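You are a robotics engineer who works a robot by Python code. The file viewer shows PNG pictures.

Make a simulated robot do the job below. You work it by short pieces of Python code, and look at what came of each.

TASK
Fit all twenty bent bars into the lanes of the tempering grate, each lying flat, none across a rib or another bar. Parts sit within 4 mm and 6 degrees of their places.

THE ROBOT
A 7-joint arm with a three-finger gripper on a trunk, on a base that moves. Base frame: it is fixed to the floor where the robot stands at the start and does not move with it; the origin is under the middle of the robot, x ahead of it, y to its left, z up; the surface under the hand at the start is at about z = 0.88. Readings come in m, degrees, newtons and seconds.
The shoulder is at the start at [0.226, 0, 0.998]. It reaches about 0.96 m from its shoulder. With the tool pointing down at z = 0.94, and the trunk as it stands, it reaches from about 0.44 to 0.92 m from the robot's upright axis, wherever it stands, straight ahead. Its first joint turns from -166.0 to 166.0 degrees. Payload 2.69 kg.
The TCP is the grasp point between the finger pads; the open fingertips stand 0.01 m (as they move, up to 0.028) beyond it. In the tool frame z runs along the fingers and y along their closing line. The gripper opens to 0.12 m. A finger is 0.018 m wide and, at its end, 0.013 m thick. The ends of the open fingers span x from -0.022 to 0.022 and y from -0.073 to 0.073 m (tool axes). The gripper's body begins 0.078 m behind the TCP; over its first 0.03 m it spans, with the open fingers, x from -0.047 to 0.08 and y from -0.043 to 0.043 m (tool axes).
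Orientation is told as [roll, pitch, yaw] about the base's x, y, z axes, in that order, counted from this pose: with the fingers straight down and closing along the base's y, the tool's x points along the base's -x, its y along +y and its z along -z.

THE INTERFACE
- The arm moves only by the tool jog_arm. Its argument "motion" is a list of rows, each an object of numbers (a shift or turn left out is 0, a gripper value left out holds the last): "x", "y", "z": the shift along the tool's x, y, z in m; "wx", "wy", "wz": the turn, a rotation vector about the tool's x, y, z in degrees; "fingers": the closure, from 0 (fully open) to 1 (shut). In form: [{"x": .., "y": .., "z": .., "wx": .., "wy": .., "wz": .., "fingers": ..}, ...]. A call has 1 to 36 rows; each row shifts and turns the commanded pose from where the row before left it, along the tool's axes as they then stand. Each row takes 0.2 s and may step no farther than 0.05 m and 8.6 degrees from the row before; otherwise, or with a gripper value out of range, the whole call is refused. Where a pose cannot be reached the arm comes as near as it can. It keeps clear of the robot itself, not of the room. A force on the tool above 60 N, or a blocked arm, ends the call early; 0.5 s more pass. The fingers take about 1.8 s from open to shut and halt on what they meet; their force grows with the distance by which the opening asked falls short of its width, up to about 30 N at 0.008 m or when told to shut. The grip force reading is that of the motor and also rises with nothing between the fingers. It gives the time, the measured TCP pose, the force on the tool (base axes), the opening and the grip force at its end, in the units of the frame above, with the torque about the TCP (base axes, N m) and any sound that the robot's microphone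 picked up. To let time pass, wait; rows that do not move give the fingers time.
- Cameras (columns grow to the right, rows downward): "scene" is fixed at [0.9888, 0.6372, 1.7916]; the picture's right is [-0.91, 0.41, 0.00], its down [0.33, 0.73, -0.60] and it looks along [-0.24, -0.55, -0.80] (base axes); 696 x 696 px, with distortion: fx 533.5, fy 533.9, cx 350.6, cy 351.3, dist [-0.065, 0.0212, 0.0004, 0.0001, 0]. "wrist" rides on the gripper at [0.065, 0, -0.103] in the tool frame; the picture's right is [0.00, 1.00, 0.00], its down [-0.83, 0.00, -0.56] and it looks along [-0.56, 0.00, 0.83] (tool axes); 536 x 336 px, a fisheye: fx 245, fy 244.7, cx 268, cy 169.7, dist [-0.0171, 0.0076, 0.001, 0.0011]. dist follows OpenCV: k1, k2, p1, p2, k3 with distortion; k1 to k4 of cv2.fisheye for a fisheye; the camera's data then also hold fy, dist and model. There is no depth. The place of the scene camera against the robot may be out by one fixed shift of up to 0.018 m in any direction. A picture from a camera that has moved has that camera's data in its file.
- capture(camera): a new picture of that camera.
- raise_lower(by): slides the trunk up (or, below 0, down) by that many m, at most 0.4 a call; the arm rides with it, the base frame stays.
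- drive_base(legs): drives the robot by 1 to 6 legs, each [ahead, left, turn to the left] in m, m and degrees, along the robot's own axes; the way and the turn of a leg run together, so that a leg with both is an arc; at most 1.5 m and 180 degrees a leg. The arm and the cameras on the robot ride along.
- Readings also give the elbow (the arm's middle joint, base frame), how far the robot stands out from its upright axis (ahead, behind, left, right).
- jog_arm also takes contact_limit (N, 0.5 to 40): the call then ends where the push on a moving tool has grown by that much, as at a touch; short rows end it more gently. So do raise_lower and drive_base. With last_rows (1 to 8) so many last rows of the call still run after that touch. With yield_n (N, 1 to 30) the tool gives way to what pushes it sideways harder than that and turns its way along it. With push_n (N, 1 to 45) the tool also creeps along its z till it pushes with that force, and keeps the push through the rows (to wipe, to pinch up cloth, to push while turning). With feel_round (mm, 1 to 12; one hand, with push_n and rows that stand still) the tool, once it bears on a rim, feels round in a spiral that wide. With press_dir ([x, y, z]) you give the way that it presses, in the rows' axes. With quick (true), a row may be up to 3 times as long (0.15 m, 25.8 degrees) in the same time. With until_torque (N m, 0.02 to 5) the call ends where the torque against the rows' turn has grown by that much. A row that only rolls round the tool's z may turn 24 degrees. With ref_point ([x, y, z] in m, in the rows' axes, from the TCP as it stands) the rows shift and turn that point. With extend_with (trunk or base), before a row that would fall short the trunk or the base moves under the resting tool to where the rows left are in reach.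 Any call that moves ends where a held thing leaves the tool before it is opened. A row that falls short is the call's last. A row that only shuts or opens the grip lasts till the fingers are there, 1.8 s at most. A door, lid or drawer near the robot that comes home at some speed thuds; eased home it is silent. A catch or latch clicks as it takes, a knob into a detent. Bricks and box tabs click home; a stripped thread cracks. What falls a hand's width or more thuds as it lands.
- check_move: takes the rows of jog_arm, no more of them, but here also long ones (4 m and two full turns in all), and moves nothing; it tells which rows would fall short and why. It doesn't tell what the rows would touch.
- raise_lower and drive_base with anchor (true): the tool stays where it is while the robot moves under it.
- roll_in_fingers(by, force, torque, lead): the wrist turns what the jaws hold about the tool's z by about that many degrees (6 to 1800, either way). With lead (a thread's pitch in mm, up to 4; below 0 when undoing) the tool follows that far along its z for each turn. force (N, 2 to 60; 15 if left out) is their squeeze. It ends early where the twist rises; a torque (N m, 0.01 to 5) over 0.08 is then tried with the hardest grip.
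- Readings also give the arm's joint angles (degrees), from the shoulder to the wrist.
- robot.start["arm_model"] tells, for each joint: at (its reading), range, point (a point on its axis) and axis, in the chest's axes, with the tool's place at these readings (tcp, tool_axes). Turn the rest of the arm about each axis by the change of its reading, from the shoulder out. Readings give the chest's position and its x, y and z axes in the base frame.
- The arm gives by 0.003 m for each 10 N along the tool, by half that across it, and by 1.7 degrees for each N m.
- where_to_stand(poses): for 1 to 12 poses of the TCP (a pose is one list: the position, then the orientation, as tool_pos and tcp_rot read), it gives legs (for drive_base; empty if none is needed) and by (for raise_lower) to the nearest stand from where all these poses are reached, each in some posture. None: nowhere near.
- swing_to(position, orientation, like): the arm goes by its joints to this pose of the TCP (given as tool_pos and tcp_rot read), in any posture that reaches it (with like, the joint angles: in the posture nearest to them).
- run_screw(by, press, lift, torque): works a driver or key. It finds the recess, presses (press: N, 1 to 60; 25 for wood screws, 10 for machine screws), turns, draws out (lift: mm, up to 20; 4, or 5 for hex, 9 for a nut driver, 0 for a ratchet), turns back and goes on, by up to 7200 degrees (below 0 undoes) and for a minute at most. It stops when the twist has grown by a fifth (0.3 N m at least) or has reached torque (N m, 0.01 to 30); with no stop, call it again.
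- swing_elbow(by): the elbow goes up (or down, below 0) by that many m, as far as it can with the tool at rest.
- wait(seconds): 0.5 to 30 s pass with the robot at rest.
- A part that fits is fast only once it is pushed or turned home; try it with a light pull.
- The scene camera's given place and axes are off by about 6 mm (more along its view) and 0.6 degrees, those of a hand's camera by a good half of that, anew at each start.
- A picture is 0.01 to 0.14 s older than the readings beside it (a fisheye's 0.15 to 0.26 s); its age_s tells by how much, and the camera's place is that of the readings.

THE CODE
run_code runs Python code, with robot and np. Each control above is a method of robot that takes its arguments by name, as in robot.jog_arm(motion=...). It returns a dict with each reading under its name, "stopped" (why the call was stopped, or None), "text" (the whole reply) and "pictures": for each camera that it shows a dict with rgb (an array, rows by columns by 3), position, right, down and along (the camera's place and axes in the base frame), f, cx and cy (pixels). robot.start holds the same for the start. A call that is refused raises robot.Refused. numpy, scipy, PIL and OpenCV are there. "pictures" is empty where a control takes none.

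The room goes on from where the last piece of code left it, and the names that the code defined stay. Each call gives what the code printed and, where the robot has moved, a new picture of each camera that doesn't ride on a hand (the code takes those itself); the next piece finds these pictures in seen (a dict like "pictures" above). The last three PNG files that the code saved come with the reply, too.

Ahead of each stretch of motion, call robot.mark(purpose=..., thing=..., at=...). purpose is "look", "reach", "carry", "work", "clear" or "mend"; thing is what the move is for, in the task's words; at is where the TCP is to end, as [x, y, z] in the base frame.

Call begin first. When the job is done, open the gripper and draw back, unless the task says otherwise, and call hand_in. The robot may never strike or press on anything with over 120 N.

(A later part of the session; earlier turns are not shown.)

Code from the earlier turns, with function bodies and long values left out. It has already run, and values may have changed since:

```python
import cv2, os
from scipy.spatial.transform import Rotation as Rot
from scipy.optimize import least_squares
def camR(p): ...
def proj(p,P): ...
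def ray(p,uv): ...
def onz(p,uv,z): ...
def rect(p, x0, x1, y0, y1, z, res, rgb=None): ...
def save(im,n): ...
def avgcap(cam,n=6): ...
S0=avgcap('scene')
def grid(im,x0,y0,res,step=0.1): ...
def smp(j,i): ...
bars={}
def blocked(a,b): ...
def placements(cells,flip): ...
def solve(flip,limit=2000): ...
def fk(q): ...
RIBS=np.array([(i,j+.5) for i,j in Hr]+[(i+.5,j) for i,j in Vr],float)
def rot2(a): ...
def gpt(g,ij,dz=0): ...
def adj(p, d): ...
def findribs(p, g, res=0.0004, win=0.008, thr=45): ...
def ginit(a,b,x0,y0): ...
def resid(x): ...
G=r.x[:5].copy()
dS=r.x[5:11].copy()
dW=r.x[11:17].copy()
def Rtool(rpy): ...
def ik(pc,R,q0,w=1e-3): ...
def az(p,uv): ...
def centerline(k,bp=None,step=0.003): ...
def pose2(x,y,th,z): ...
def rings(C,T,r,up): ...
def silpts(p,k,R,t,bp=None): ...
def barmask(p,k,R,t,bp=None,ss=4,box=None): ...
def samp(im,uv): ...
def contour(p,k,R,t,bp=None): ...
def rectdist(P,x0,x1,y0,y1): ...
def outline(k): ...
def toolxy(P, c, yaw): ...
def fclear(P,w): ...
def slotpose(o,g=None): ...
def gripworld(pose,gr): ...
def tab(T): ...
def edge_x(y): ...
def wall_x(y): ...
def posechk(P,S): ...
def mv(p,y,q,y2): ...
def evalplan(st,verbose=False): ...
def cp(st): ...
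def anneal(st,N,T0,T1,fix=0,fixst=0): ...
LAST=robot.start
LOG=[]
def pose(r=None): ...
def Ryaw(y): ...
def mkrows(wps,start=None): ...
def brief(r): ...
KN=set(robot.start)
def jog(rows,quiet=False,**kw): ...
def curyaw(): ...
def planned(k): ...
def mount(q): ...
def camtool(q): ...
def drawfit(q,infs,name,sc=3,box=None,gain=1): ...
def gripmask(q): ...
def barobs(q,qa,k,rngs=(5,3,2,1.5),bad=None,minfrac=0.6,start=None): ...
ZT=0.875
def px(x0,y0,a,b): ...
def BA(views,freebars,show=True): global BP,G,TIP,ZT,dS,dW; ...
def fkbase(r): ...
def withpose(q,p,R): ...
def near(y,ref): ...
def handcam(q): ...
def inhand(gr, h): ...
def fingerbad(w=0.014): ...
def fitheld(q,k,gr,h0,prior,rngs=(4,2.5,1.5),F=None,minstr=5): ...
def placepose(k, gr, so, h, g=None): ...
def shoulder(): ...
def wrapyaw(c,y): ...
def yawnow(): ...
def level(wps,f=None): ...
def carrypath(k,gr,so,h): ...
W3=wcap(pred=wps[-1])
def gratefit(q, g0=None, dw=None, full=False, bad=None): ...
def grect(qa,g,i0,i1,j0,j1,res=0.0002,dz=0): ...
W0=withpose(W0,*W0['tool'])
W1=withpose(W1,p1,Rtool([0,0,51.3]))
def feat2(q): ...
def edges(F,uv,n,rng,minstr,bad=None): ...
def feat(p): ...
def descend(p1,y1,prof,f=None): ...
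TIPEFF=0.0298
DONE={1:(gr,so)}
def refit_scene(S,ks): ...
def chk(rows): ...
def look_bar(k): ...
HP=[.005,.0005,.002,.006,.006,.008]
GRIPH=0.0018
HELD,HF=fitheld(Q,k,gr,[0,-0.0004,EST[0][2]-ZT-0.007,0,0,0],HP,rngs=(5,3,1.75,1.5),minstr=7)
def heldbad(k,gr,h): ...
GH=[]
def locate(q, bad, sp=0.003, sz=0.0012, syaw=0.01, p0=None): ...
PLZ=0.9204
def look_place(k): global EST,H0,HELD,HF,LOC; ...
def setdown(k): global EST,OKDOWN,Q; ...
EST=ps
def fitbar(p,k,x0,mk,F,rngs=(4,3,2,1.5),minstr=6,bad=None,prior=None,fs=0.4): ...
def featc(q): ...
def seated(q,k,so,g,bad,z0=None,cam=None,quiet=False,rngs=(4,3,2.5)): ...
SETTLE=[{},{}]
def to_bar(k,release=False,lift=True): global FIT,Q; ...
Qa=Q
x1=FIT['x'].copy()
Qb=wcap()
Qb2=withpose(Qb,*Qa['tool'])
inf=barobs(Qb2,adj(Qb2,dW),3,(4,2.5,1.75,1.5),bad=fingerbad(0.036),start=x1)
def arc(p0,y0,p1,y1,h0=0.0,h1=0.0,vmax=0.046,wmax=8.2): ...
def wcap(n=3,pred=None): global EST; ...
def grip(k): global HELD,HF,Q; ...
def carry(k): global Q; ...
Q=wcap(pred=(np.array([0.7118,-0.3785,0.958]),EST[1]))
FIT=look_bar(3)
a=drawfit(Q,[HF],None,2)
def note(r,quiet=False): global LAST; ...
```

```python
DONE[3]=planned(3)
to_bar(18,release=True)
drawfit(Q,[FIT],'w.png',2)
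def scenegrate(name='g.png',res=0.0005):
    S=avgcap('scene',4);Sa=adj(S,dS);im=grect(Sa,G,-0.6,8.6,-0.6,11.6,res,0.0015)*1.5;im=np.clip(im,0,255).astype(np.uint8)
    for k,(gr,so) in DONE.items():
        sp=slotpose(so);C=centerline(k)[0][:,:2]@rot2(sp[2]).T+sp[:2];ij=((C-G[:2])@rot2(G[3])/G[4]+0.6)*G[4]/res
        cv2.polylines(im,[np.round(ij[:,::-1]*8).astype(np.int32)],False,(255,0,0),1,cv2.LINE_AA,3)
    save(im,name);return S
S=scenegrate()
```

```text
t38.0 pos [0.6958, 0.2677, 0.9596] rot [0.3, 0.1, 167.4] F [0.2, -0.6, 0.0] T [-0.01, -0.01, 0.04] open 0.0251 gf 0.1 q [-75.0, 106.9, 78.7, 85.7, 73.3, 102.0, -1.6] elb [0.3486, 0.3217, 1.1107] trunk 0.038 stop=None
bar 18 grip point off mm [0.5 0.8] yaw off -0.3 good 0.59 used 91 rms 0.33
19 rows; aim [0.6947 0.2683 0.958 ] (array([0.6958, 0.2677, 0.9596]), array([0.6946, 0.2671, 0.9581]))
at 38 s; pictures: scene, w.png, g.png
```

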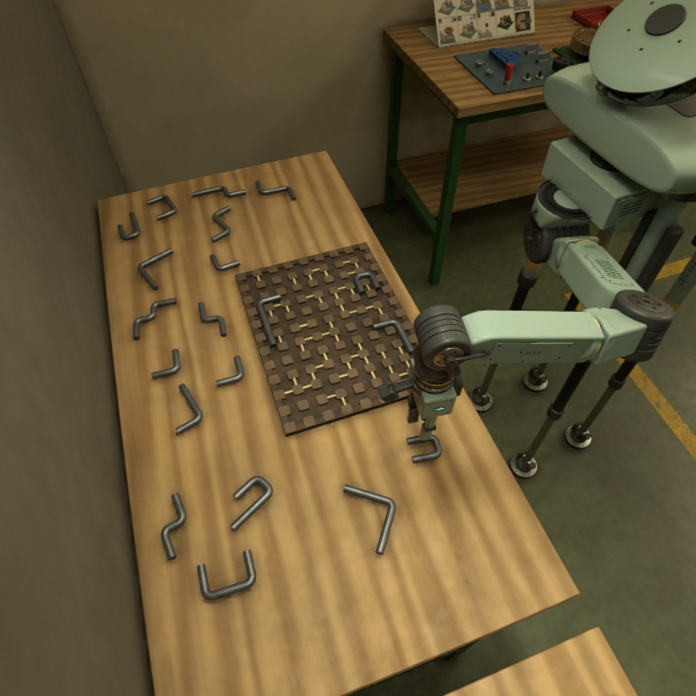

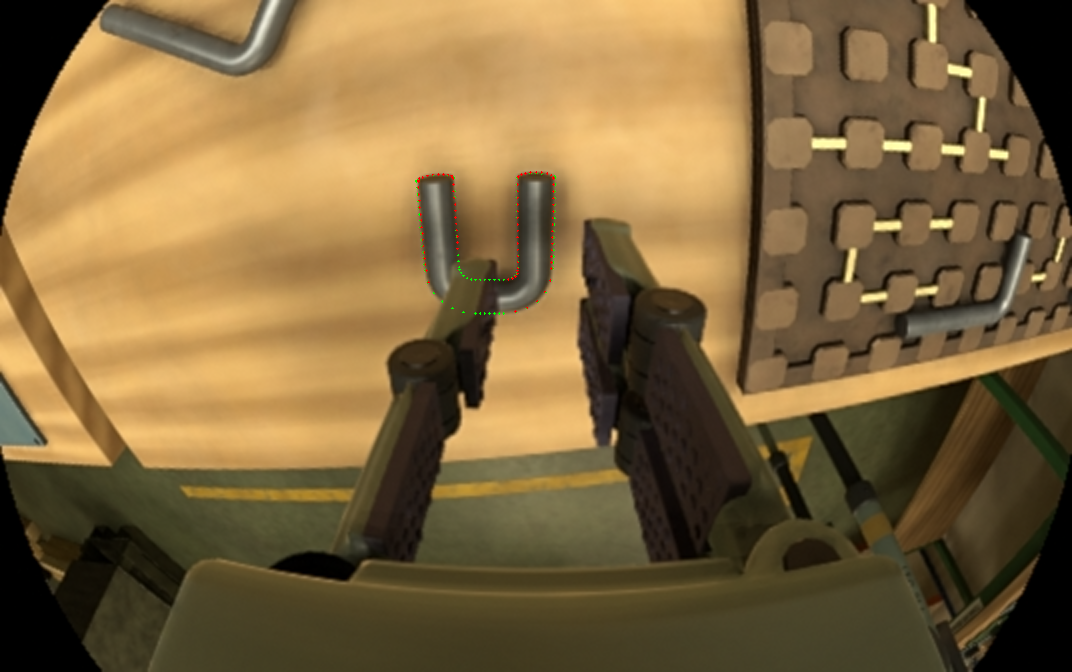

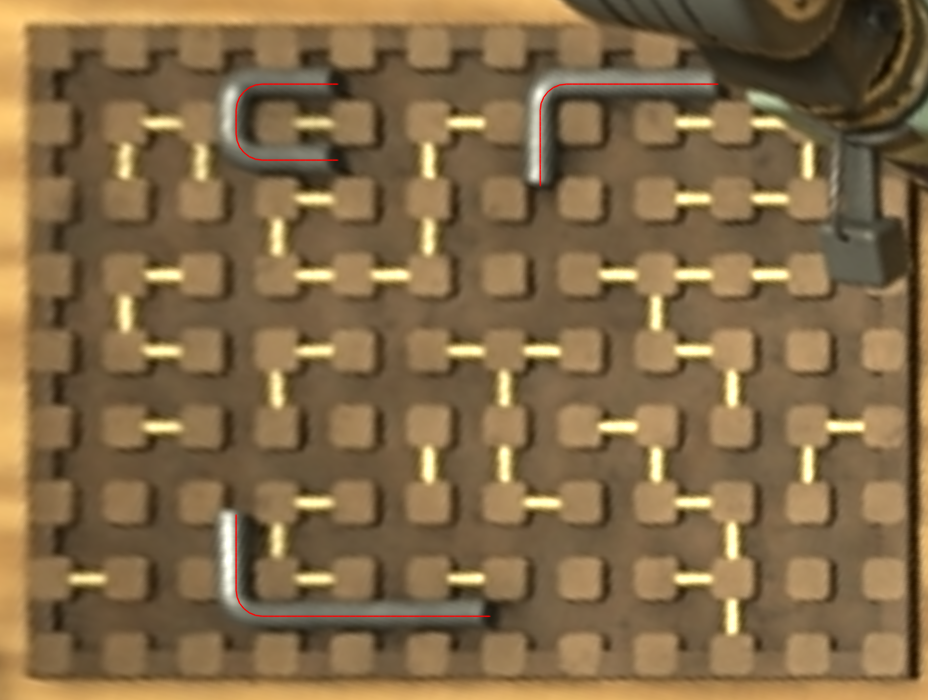

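```python
def setdown(k):
    global Q,EST,OKDOWN
    gr,so=planned(k);c,y=placepose(k,gr,so,HELD);tgt=np.r_[c,PLZ-0.0002]
    assert LOC[1]>=4 and LOC[2]<0.5 and np.linalg.norm(c-EST[0][:2])<0.008
    w=descend(tgt,near(y,yawnow()),[(0.22,0.65),(0.52,1),(0.8,1),(0.96,1),(1,1)])
    robot.mark(purpose='carry',thing='bent bar',at=[float(a) for a in tgt])
    r=jog(mkrows(w,EST)+[{}],quiet=True,contact_limit=10)
    Q=wcap(pred=w[-1]);ps,x,ob,s=locate(Q,heldbad(k,gr,HELD));EST=ps;GH.append(dict(q=Q,ob=ob))
    h,inf=fitheld(Q,k,gr,HELD,[.001,.0005,.001,.02,.012,.006],rngs=(2,1.5),minstr=7)
    d=(c-ps[0][:2])*1000;dy=near(y,yawnow())-yawnow()
    print('down: left mm',d.round(1),'yaw',round(dy,2),'z',ps[0][2].round(4),'ribs',len(ob),'slip',((h-HELD)[:3]*1000).round(1),np.degrees((h-HELD)[3:]).round(1),'F',r['force'],'T',r['torque'])
    OKDOWN=(not r['stopped']) and np.linalg.norm(d)<2.0 and abs(dy)<1.0 and ps[0][2]<PLZ+0.0018 and r['force'][2]<7
    if OKDOWN: DONE[k]=(gr,so)
    return OKDOWN
def cycle(k):
    grip(k);a=drawfit(Q,[HF],None,2,(108,0,428,280))
    save(a,'w.png')
    carry(k);b=drawfit(Q,[HF,HF['ribs']],None,2,(108,0,428,280),1.15)
    save(np.concatenate([a,b],1),'w.png')
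    assert np.abs(HELD-H0)[:3].max()<0.002 and np.abs(HELD[3:]).max()<np.radians(2.5)
    ok=setdown(k);c=drawfit(Q,[],None,2,(108,0,428,280),1.15)
    save(np.concatenate([a,b,c],1),'w.png');print('ok',ok);return ok
cycle(18)
```

```text
gripped 18 [ 0.4  0.  23.1] [-0.  -0.  -0.1] 44 0.22 z 0.9088 open 0.0141 F [-0.5, -1.3, -0.2] gf 26.0
t45.6 pos [0.7806, 0.1026, 0.9385] rot [0.2, -0.2, -3.6] F [-0.3, 0.6, -2.4] T [0.06, 0.05, 0.03] open 0.0141 gf 25.6 q [-52.4, 102.3, 77.7, 81.8, 79.4, 103.7, 151.8] elb [0.4657, 0.2542, 1.0806] trunk 0.038 stop=None
held [ 0.4 -0.  23. ] [ 0.3 -0.2 -0.1] 37 0.22 | ribs 24 0.16 loc [-0.3  0.8  0.8] [0.1  0.02 0.06] | corr [-0.3 -1.4] -0.24
down: left mm [0.  0.2] yaw 0.16 z 0.9195 ribs 23 slip [ 0.2 -0.  -0.2] [-0.3  0.1 -0. ] F [-0.4, 0.8, -1.4] T [0.05, 0.03, -0.01]
ok True
at 47 s; pictures: scene, w.png
```

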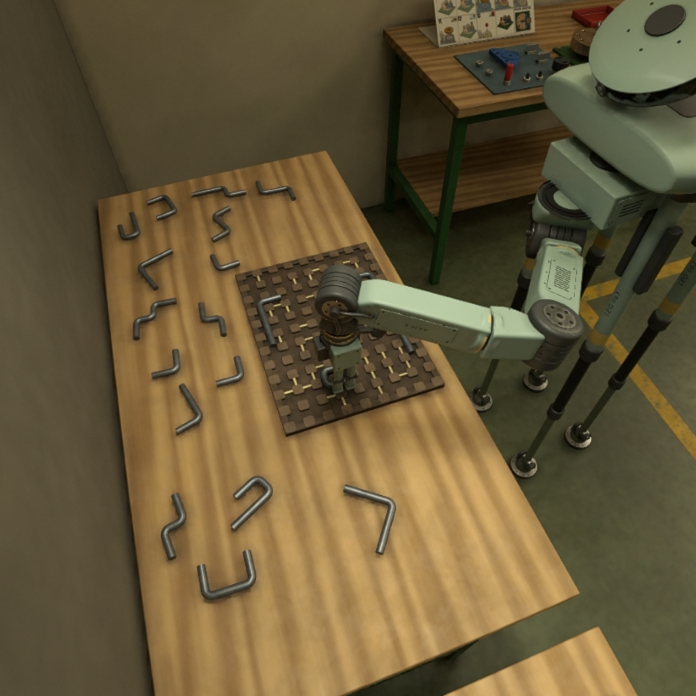

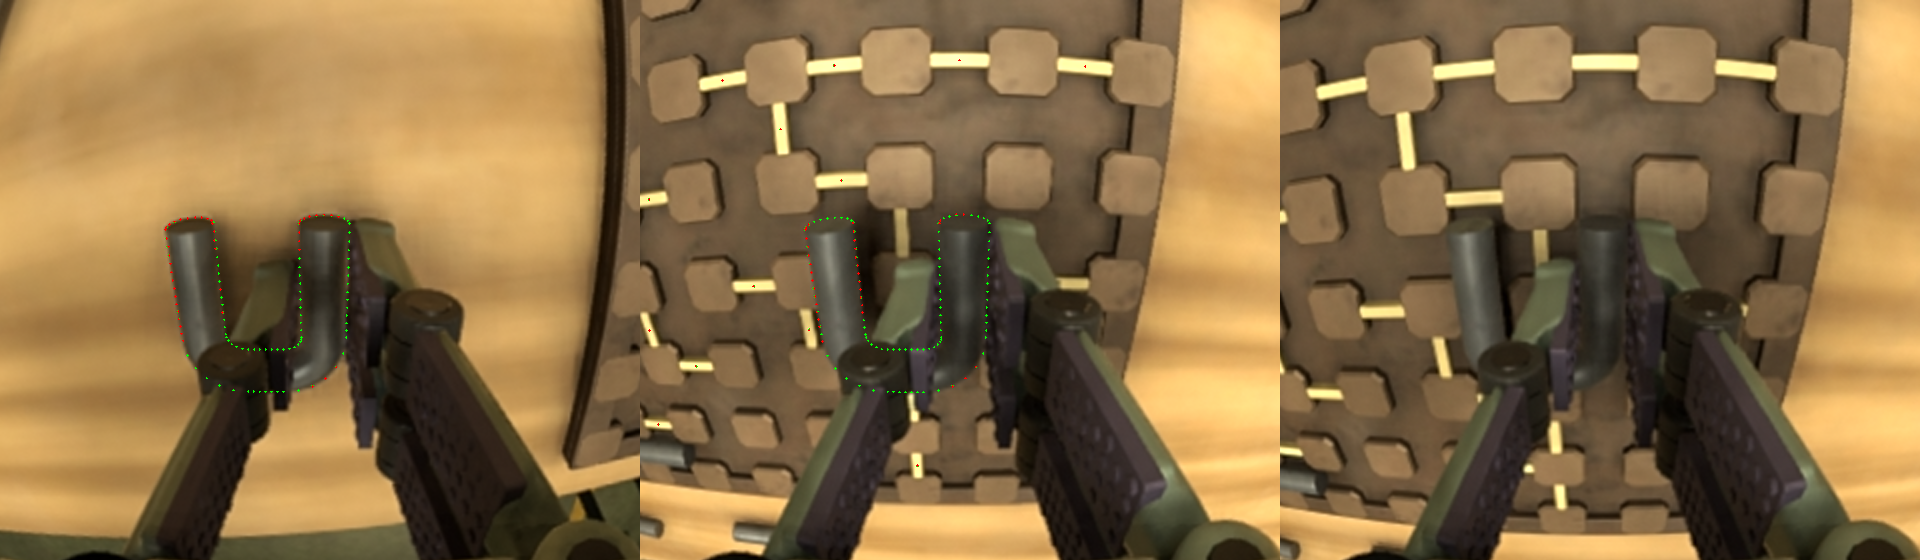

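```python
S=avgcap('scene',2)
def fl(q,z,x0=-0.5,x1=1.3,y0=-1.1,y1=1.5,res=0.004):
    im=rect(q,x0,x1,y0,y1,z,res)*1.3
    X,Y=np.meshgrid(np.arange(x0,x1,res),np.arange(y0,y1,res),indexing='ij')
    v=np.stack([X,Y,np.full_like(X,z)],-1)-q['position'];v/=np.linalg.norm(v,axis=-1)[...,None]
    im[v@q['along']<(0.7 if q['model']!='fisheye' else 0.35)]=0
    return grid(im,x0,y0,res,0.25)
a=np.concatenate([np.concatenate([fl(adj(S0,dS),0),fl(W1,0)],1),np.concatenate([fl(W3,0),fl(Q,0)],1)]);save(a,'floor.png')
save(np.concatenate([fl(W0,0.878,0.4,1.4,0.2,1.5,0.002),fl(Q,0.878,0.4,1.4,0.2,1.5,0.002)],1),'nb.png')
print(onz(adj(S0,dS),[(458,112),(385,30),(545,102)],0.88),onz(adj(S0,dS),[(436,283)],0))
```

```text
[[ 0.0316 -0.7087  0.88  ]
 [-0.025  -1.3615  0.88  ]
 [-0.2692 -0.6532  0.88  ]] [[-0.0443 -0.7714  0.    ]]
at 47 s; pictures: floor.png, nb.png
```

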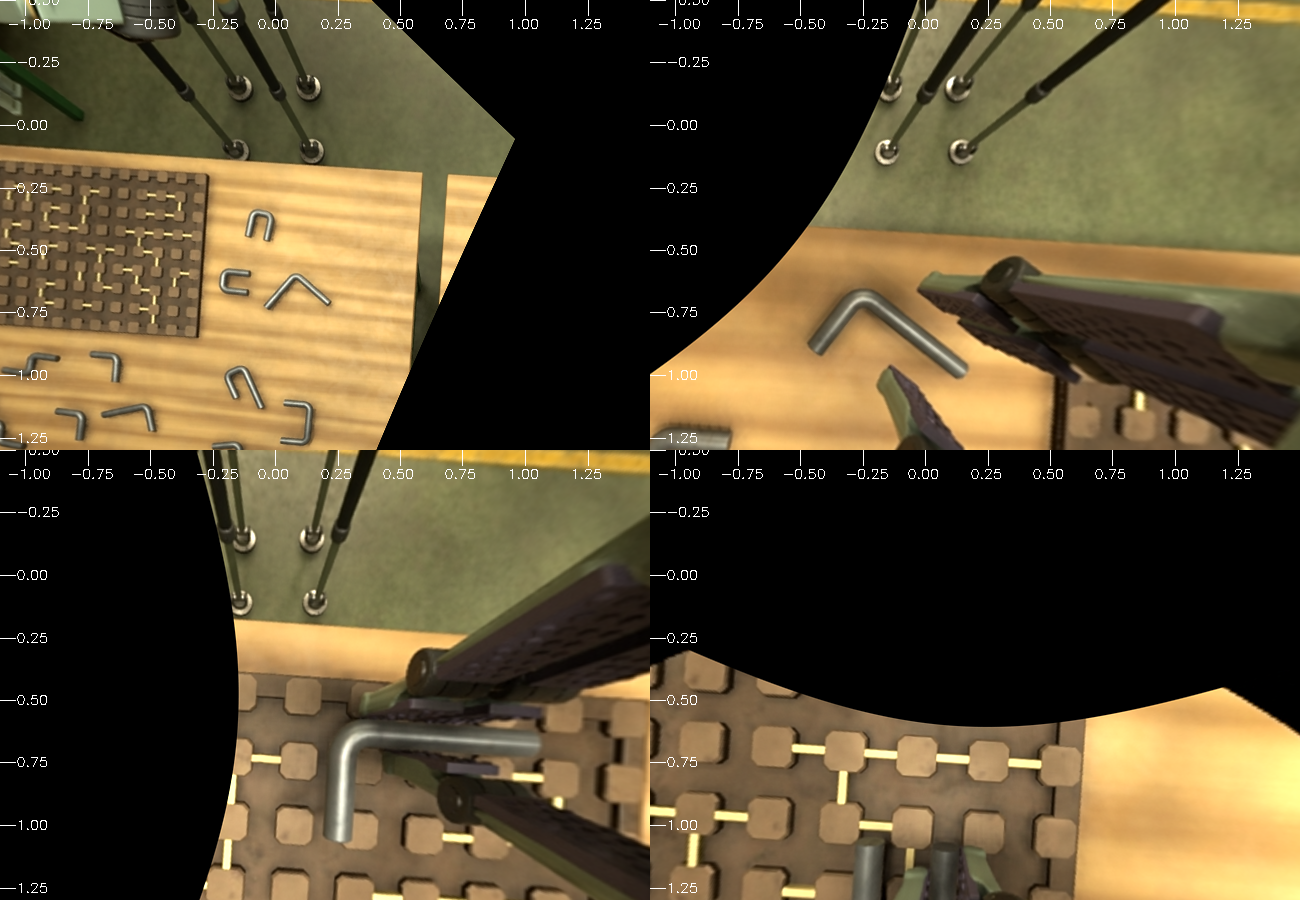

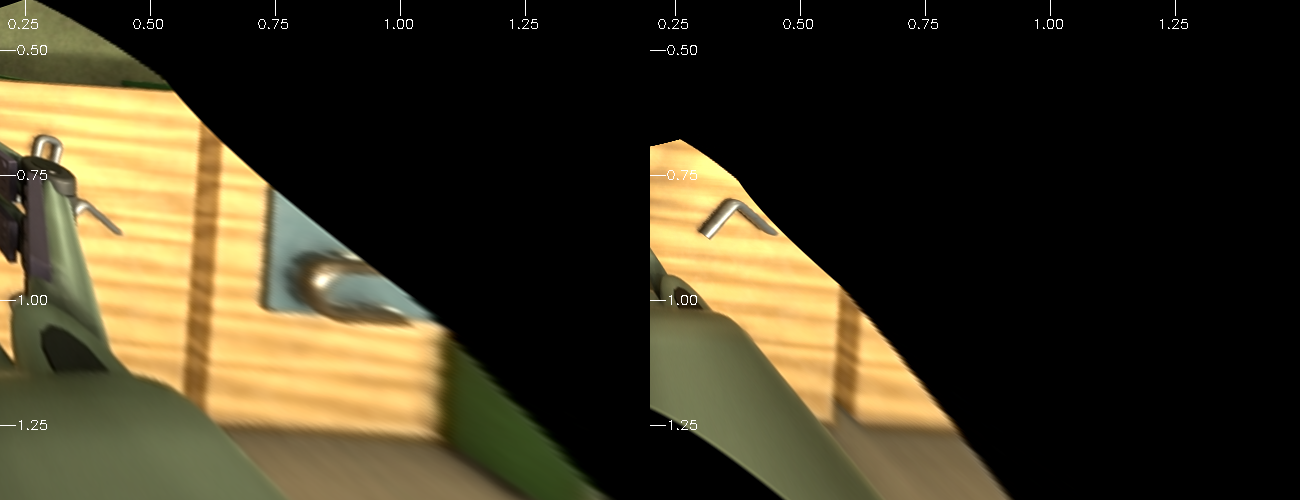

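```python
k=16;gr,so=planned(k);c,y=gripworld(bars[k]['pose'],gr);y=near(np.degrees(y),0)
S_=shoulder();dv=np.array([0.4975,0.364])-S_[:2];print(dv,c,y)
p0=EST[0];y0=yawnow();up=np.array([0,0,1.]);p1=np.r_[c-dv,0.968]
w=level([(p0+up*0.010,y0),(p0+up*0.028,y0)]+arc(p0+up*0.028,y0,p1,y,0.02,0))
w=[(a,b,1-0.037/0.12 if i>=3 else None) for i,(a,b,_) in enumerate(w)]
rows=[dict(fingers=0.83)]+mkrows(w,EST);chk(rows)
robot.mark(purpose='clear',thing='bent bar',at=[float(a) for a in p1])
r=jog(rows);assert not r['stopped']
hd=np.radians(LAST['robot x, y, heading'][2]);leg=rot2(-hd)@dv
robot.mark(purpose='reach',thing='bent bar',at=[float(c[0]),float(c[1]),0.968])
r=note(robot.drive_base(legs=[[float(leg[0]),float(leg[1]),0]]));print(r['robot x, y, heading'],r['chest position'],r['pictures'].keys())
Q=wcap();FIT=look_bar(16)
drawfit(Q,[FIT],'w.png',2);
```

```text
[0.2719 0.3638] [1.0929 0.385 ] -5.08350146678967
t49.7 pos [0.8216, 0.0192, 0.9673] rot [-0.2, 0.4, -5.2] F [0.2, -0.6, 0.3] T [0.0, 0.0, 0.02] open 0.0372 gf 0.1 q [-38.2, 105.5, 78.8, 69.5, 78.5, 105.7, 150.8] elb [0.5183, 0.1836, 1.0981] trunk 0.038 stop=None
t53.1 pos [1.0896, 0.3737, 0.9675] rot [0.1, 0.2, -5.6] F [-1.0, 0.1, -0.1] T [-0.01, -0.03, -0.01] open 0.0372 gf 0.1 q [-38.2, 105.6, 78.9, 69.7, 78.8, 105.6, 150.6] elb [0.7878, 0.544, 1.1001] trunk 0.039 stop=None
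[0.267, 0.3626, -0.4] [0.3933, 0.36, 0.9969] dict_keys([])
bar 16 grip point off mm [3.6 7.2] yaw off 0.6 good 0.78 used 116 rms 0.25
at 53 s; pictures: scene, w.png
```

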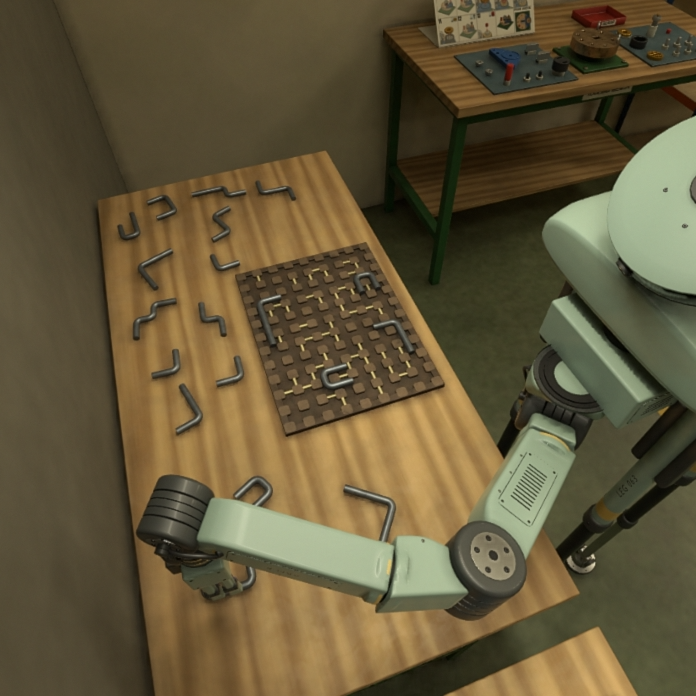

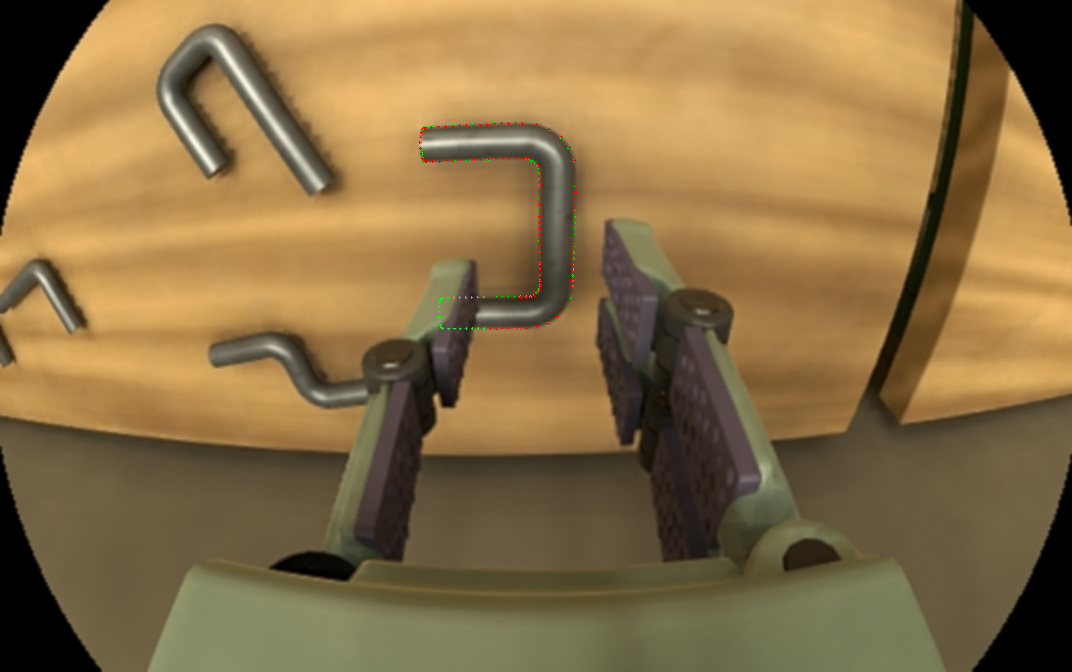

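```python
cycle(16)
```

```text
gripped 16 [-0.4 -0.2 23.6] [ 0.3 -0.   0.2] 61 0.36 z 0.9093 open 0.014 F [0.0, 0.9, 0.8] gf 25.7
t58.9 pos [0.6587, 0.1484, 0.9358] rot [-0.3, -0.3, -3.5] F [-0.8, -0.1, -1.9] T [-0.01, -0.02, 0.0] open 0.0140 gf 25.4 q [-26.6, 110.7, 61.1, 139.0, 55.3, 91.6, 64.8] elb [0.8061, 0.4781, 1.1413] trunk 0.039 stop=None
held [-0.5 -0.6 23.8] [ 0. -0.  0.] 49 0.43 | ribs 35 0.15 loc [-1.6  1.  -0.1] [0.09 0.02 0.17] | corr [ 1.6 -1.4] -0.44
down: left mm [0.2 0.8] yaw 0.09 z 0.9211 ribs 30 slip [-0.1 -0.3  0.3] [ 0.1 -0.4 -0. ] F [-0.8, -0.7, -1.2] T [0.02, 0.02, 0.01]
ok True
at 60 s; pictures: scene, w.png
```

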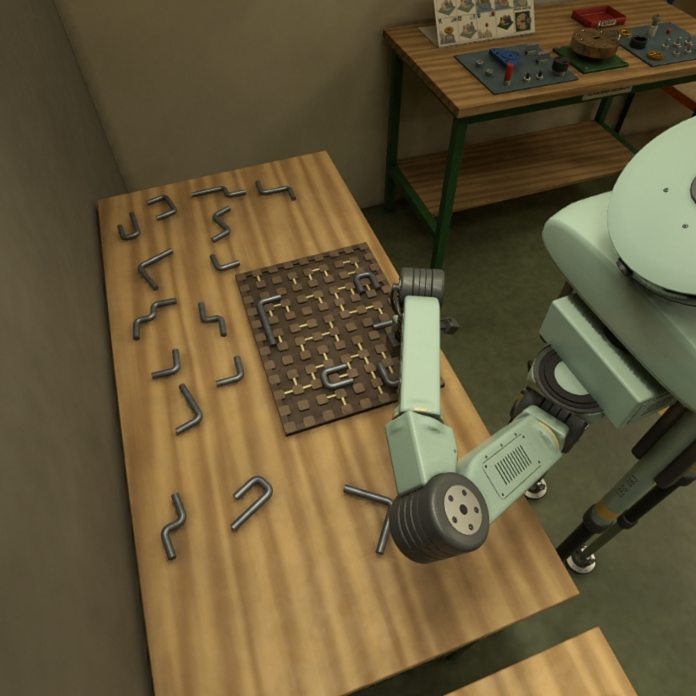

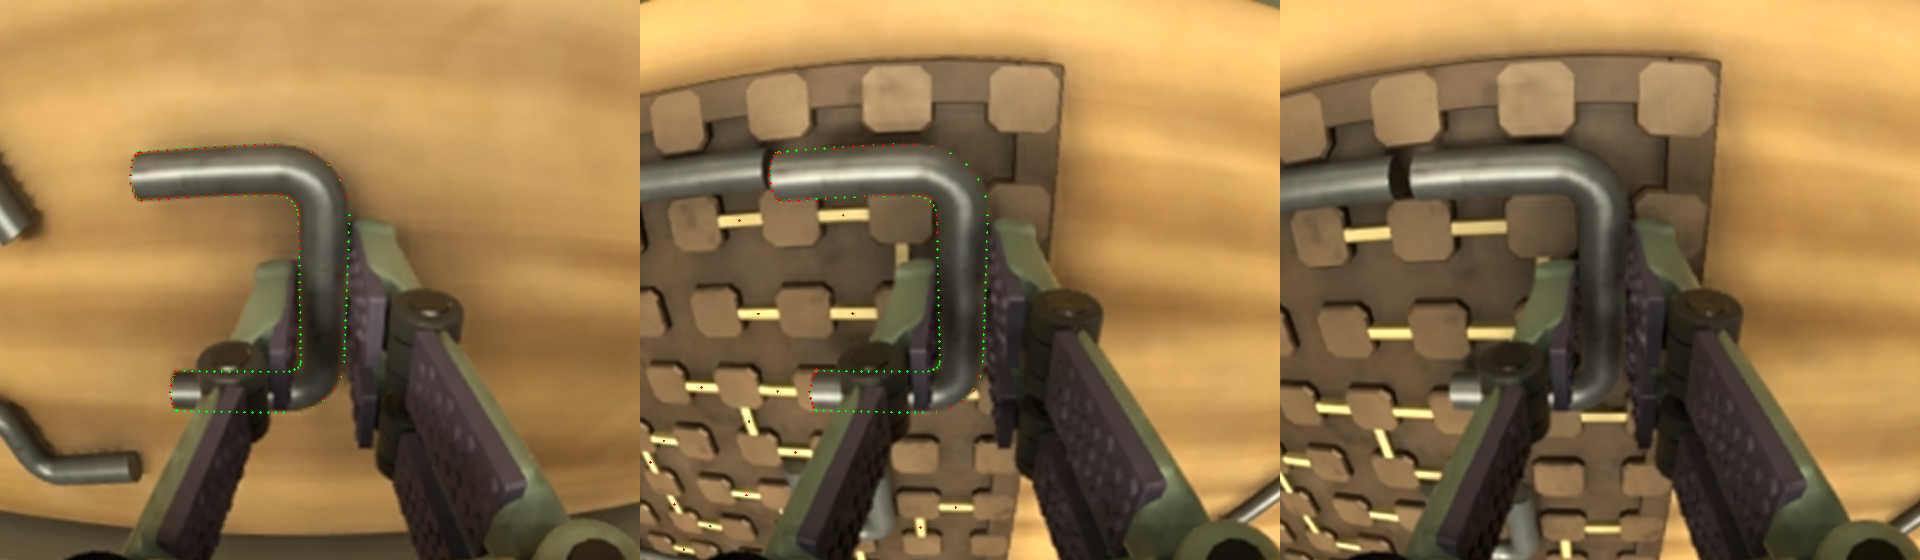

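```python
def brief(r):
    return 't%.1f pos %s F %s open %.4f q %s elbz %s trunk %s stop=%s'%(r['time_s'],r['tool_pos'],r['force'],r['opening'],[round(a) for a in r['joint angles']],r['elbow'][2],r['trunk travel left (down, up)'][1],r['stopped'])
def nextbar(k):
    assert OKDOWN
    to_bar(k,release=True);drawfit(Q,[FIT],'w.png',2);return cycle(k)
nextbar(15)
```

```text
t63.7 pos [1.0107, 0.2657, 0.9576] F [0.0, -0.9, 0.0] open 0.0254 q [-37, 106, 76, 89, 74, 104, 100] elbz 1.1018 trunk 0.039 stop=None
bar 15 grip point off mm [-0.6 -0.6] yaw off -0.1 good 0.86 used 128 rms 0.25
15 rows; aim [1.008  0.2672 0.958 ] (array([1.0107, 0.2657, 0.9576]), array([1.0102, 0.2651, 0.958 ]))
gripped 15 [ 0.8 -0.  24.3] [ 0.1  0.  -0.2] 58 0.42 z 0.9096 open 0.0142 F [0.1, 0.9, 0.4] gf 26.3
t69.2 pos [0.6523, 0.0674, 0.9372] F [0.7, -0.4, -1.5] open 0.0142 q [-10, 111, 68, 129, 61, 93, -30] elbz 1.1335 trunk 0.039 stop=None
held [ 0.7 -0.2 24.4] [0.  0.  0.2] 67 0.35 | ribs 18 0.16 loc [-1.4  0.  -0.1] [-0.09  0.04  0.06] | corr [ 2.3 -0.6] 0.41
down: left mm [-0.5  0.4] yaw -0.05 z 0.9202 ribs 18 slip [ 0.  -0.1 -0.2] [-0.6 -0.  -0.2] F [0.6, -0.2, -2.7] T [0.01, 0.0, 0.0]
ok True
at 71 s; pictures: scene, w.png
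```

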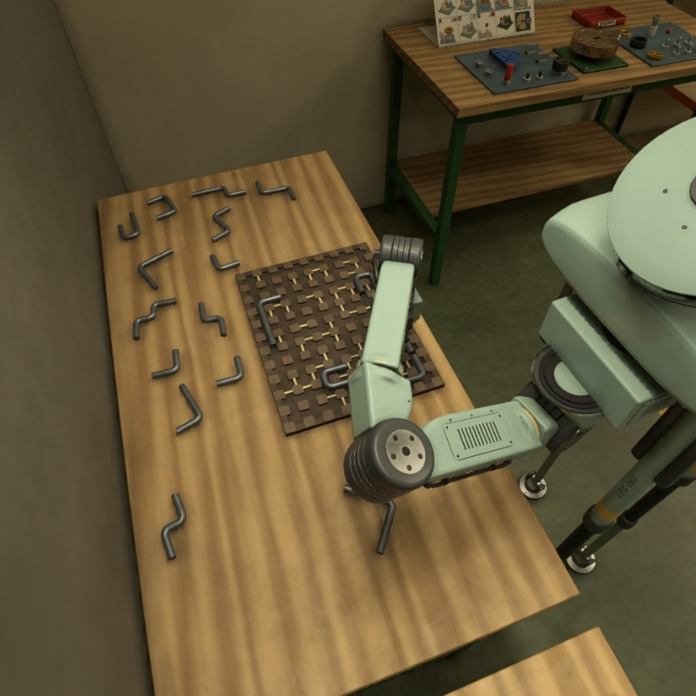

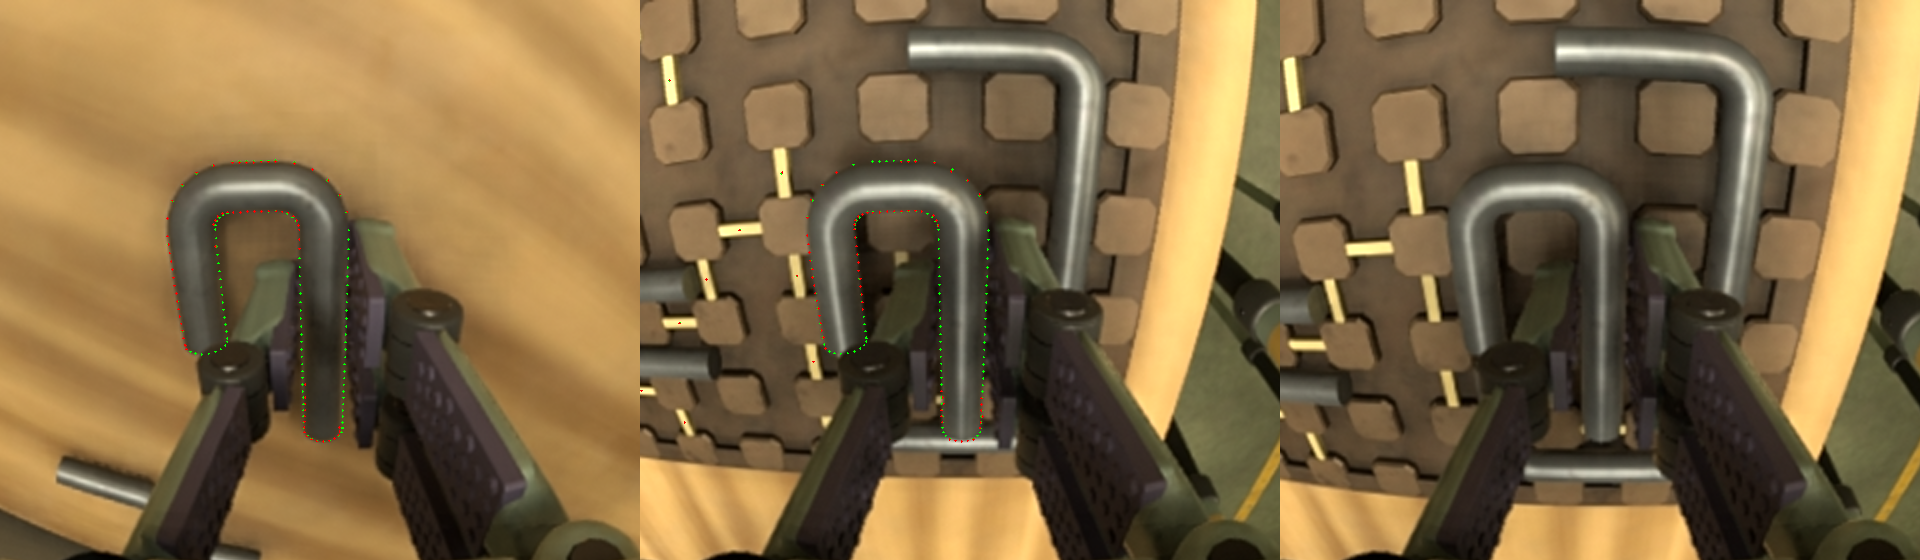

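```python
nextbar(20)
```

```text
t74.0 pos [0.8133, 0.3832, 0.9587] F [-0.4, 0.1, 0.2] open 0.0371 q [-74, 107, 62, 128, 59, 100, 70] elbz 1.1153 trunk 0.039 stop=None
bar 20 grip point off mm [ 0.7 -1.4] yaw off -0.2 good 0.81 used 140 rms 0.25
15 rows; aim [0.8121 0.3819 0.958 ] (array([0.8133, 0.3832, 0.9587]), array([0.8134, 0.3831, 0.9569]))
gripped 20 [ 1.  -0.1 23.6] [ 0.3 -0.   0.1] 88 0.35 z 0.9088 open 0.0138 F [0.1, 0.6, -0.3] gf 25.7
t80.2 pos [0.7488, -0.2089, 0.9361] F [-0.4, -0.7, -2.5] open 0.0138 q [32, 110, 93, 64, 70, 96, -4] elbz 1.1187 trunk 0.039 stop=None
held [ 1.2 -0.2 23.2] [-0.1 -0.2 -0.1] 64 0.4 | ribs 12 0.57 loc [-0.9 -0.1  0.4] [-0.    0.01  0.08] | corr [1.3 0.2] -0.1
Traceback (most recent call last):
  File "code41", line 2, in <module>
    nextbar(20)
    ~~~~~~~^^^^
  File "code40", line 6, in nextbar
    to_bar(k,release=True);drawfit(Q,[FIT],'w.png',2);return cycle(k)
                                                             ~~~~~^^^
  File "code36", line 22, in cycle
    ok=setdown(k);c=drawfit(Q,[],None,2,(108,0,428,280),1.15)
  File "code36", line 5, in setdown
    assert LOC[1]>=4 and LOC[2]<0.5 and np.linalg.norm(c-EST[0][:2])<0.008
           ^^^^^^^^^^^^^^^^^^^^^^^^^^^^^^^^^^^^^^^^^^^^^^^^^^^^^^^^^^^^^^^
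AssertionError
at 80 s; pictures: scene, w.png
```

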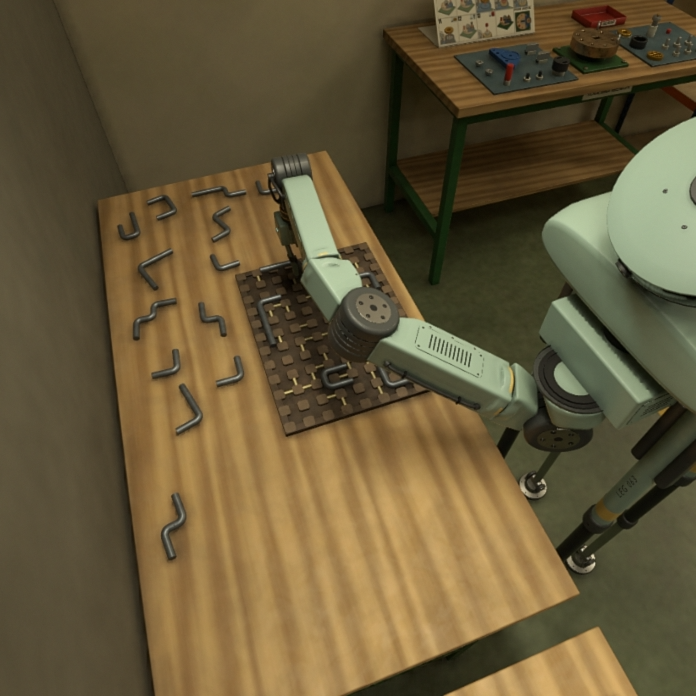

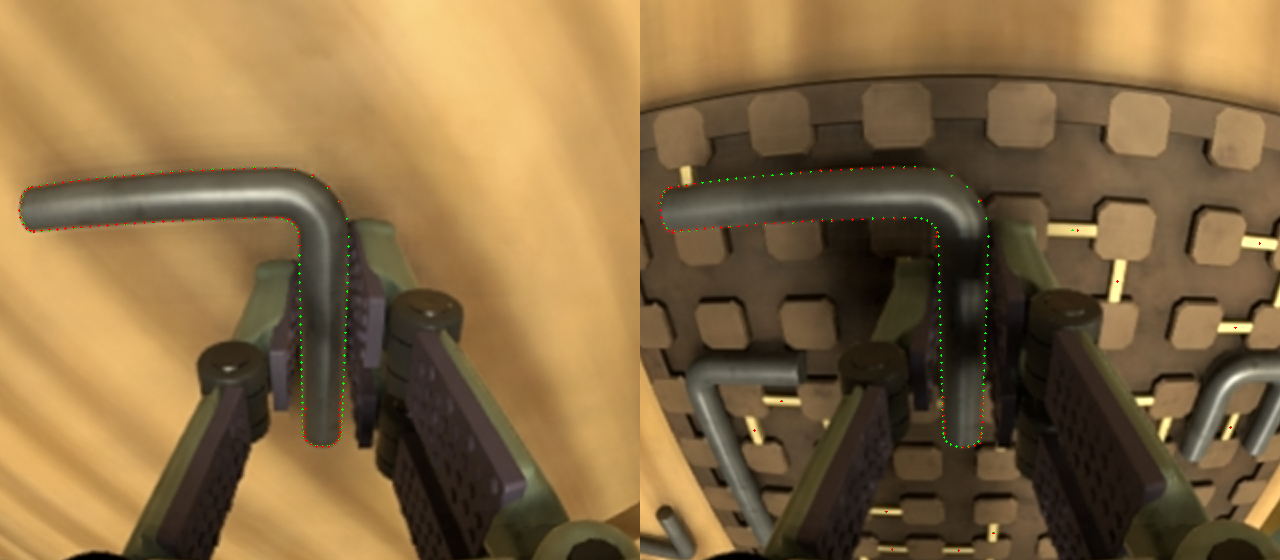

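```python
def locate(q,bad,sp=0.003,sz=0.0012,syaw=0.01,p0=None):
    p,R=p0 or q['tool'];x=np.zeros(6);mk=lambda x:(p+x[:3],Rot.from_rotvec(x[3:]).as_matrix()@R)
    for it in range(3):
        if it<2: ob=[o for o in findribs(adj(withpose(q,*mk(x)),dW),G) if not bad[int(round(o[1][1])),int(round(o[1][0]))]]
        else: ob=[o for o,e in zip(ob,np.hypot(*r.fun[:-6].reshape(-1,2).T)) if e<0.8]
        if len(ob)<2: return mk(x),x,ob,9
        P=gpt(G,RIBS[[o[0] for o in ob]]);U=np.array([o[1] for o in ob])
        f=lambda x:np.r_[(proj(adj(withpose(q,*mk(x)),dW),P)-U).ravel(),0.25*x/[sp,sp,sz,0.002,0.002,syaw]]
        r=least_squares(f,x,x_scale=0.001,loss='cauchy',f_scale=0.5 if it else 1.5);x=r.x
    return mk(x),x,ob,r.fun[:-6].std()
HELD=H0.copy();look_place(20);print(setdown(20));drawfit(Q,[],'w.png',2,None,1.15);
```

```text
held [ 1.2 -0.2 23.2] [-0.1 -0.2 -0.1] 64 0.4 | ribs 11 0.18 loc [-1.  -0.1  0.3] [-0.   -0.01  0.06] | corr [1.4 0.2] -0.08
down: left mm [0.1 0.8] yaw -0.03 z 0.9203 ribs 7 slip [0.  0.2 0. ] [ 0.3 -0.   0.1] F [0.2, 0.0, -1.7] T [0.02, 0.02, 0.0]
True
at 82 s; pictures: scene, w.png
```

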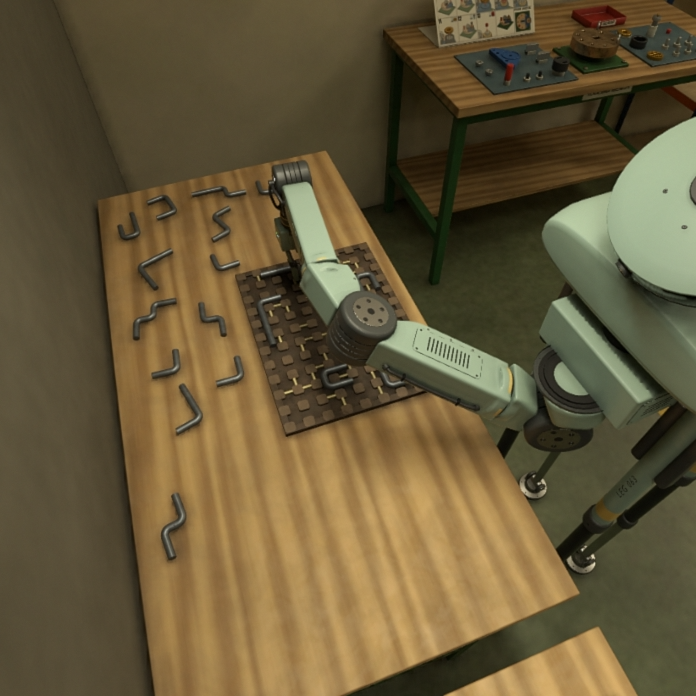

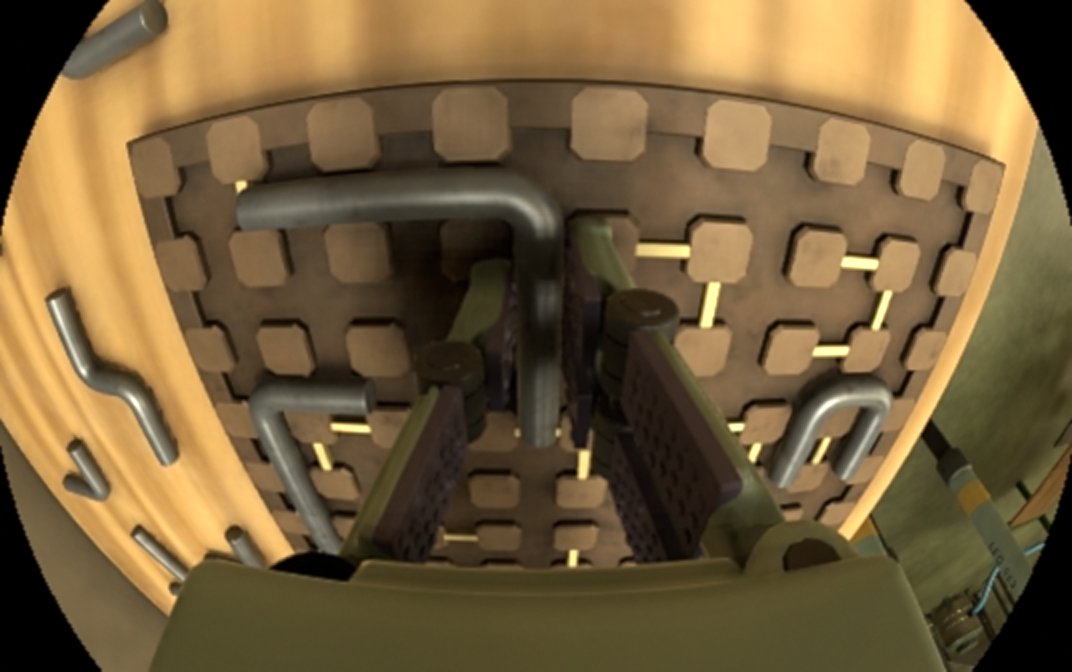

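```python
nextbar(14)
```

```text
t85.3 pos [1.0634, 0.0301, 0.9591] F [0.2, 0.2, 0.0] open 0.0372 q [5, 110, 93, 48, 74, 101, 24] elbz 1.1151 trunk 0.039 stop=None
bar 14 grip point off mm [ 0.1 -1.4] yaw off -0.3 good 0.57 used 79 rms 0.25
16 rows; aim [1.0626 0.0316 0.958 ] (array([1.0634, 0.0301, 0.9591]), array([1.062 , 0.0321, 0.9588]))
gripped 14 [-0.6 -0.2 24.5] [ 0.1 -0.2  0.1] 53 0.31 z 0.9098 open 0.0139 F [-0.7, 0.5, -1.1] gf 26.0
t90.4 pos [0.732, 0.1128, 0.9382] F [-0.2, -0.4, -1.3] open 0.0139 q [-24, 112, 69, 127, 60, 92, -14] elbz 1.1409 trunk 0.039 stop=None
held [-0.6 -0.4 25.2] [ 0.6 -0.4  0.4] 34 0.48 | ribs 15 0.18 loc [-1.2  0.   0.2] [-0.04 -0.03  0.14] | corr [ 1.8 -1.2] -0.07
down: left mm [-0.3  1.2] yaw -0.06 z 0.9193 ribs 12 slip [-0.6 -0.  -0.3] [-1.1 -0.1  0.1] F [0.7, -0.3, -1.1] T [-0.03, 0.01, -0.01]
ok True
at 92 s; pictures: scene, w.png
```

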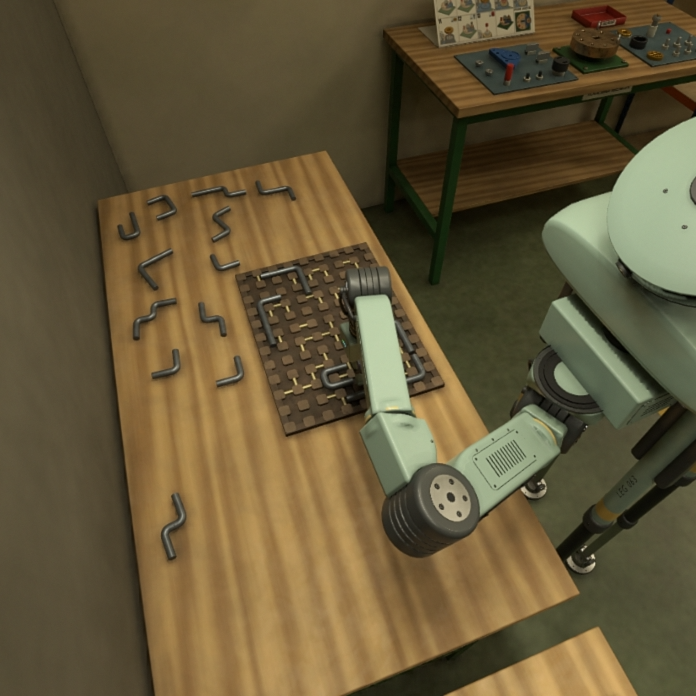

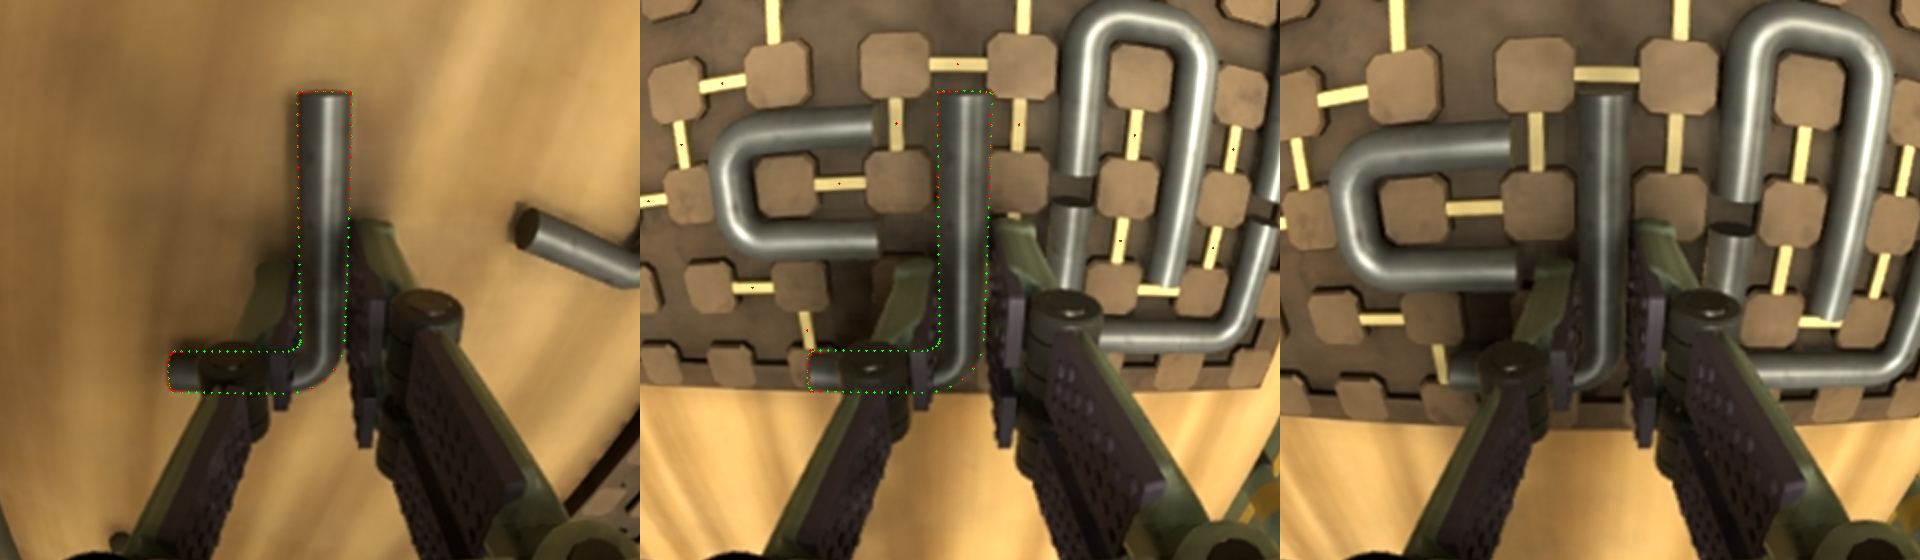

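```python
nextbar(17)
```

```text
t95.4 pos [1.1377, 0.2144, 0.9607] F [0.4, 0.2, -0.5] open 0.0370 q [-12, 106, 85, 47, 81, 104, 48] elbz 1.102 trunk 0.039 stop=None
bar 17 grip point off mm [ 0.5 -0.6] yaw off 0.2 good 0.41 used 55 rms 0.25
16 rows; aim [1.1361 0.2163 0.958 ] (array([1.1377, 0.2144, 0.9607]), array([1.1376, 0.2145, 0.9595]))
Traceback (most recent call last):
  File "code44", line 2, in <module>
    nextbar(17)
    ~~~~~~~^^^^
  File "code40", line 6, in nextbar
    to_bar(k,release=True);drawfit(Q,[FIT],'w.png',2);return cycle(k)
                                                             ~~~~~^^^
  File "code36", line 17, in cycle
    grip(k);a=drawfit(Q,[HF],None,2,(108,0,428,280))
    ~~~~^^^
  File "code33", line 23, in grip
    assert FIT['good']>0.45 and np.linalg.norm(c-EST[0][:2])<0.012
           ^^^^^^^^^^^^^^^^^^^^^^^^^^^^^^^^^^^^^^^^^^^^^^^^^^^^^^^
AssertionError
at 95 s; pictures: scene, w.png
```

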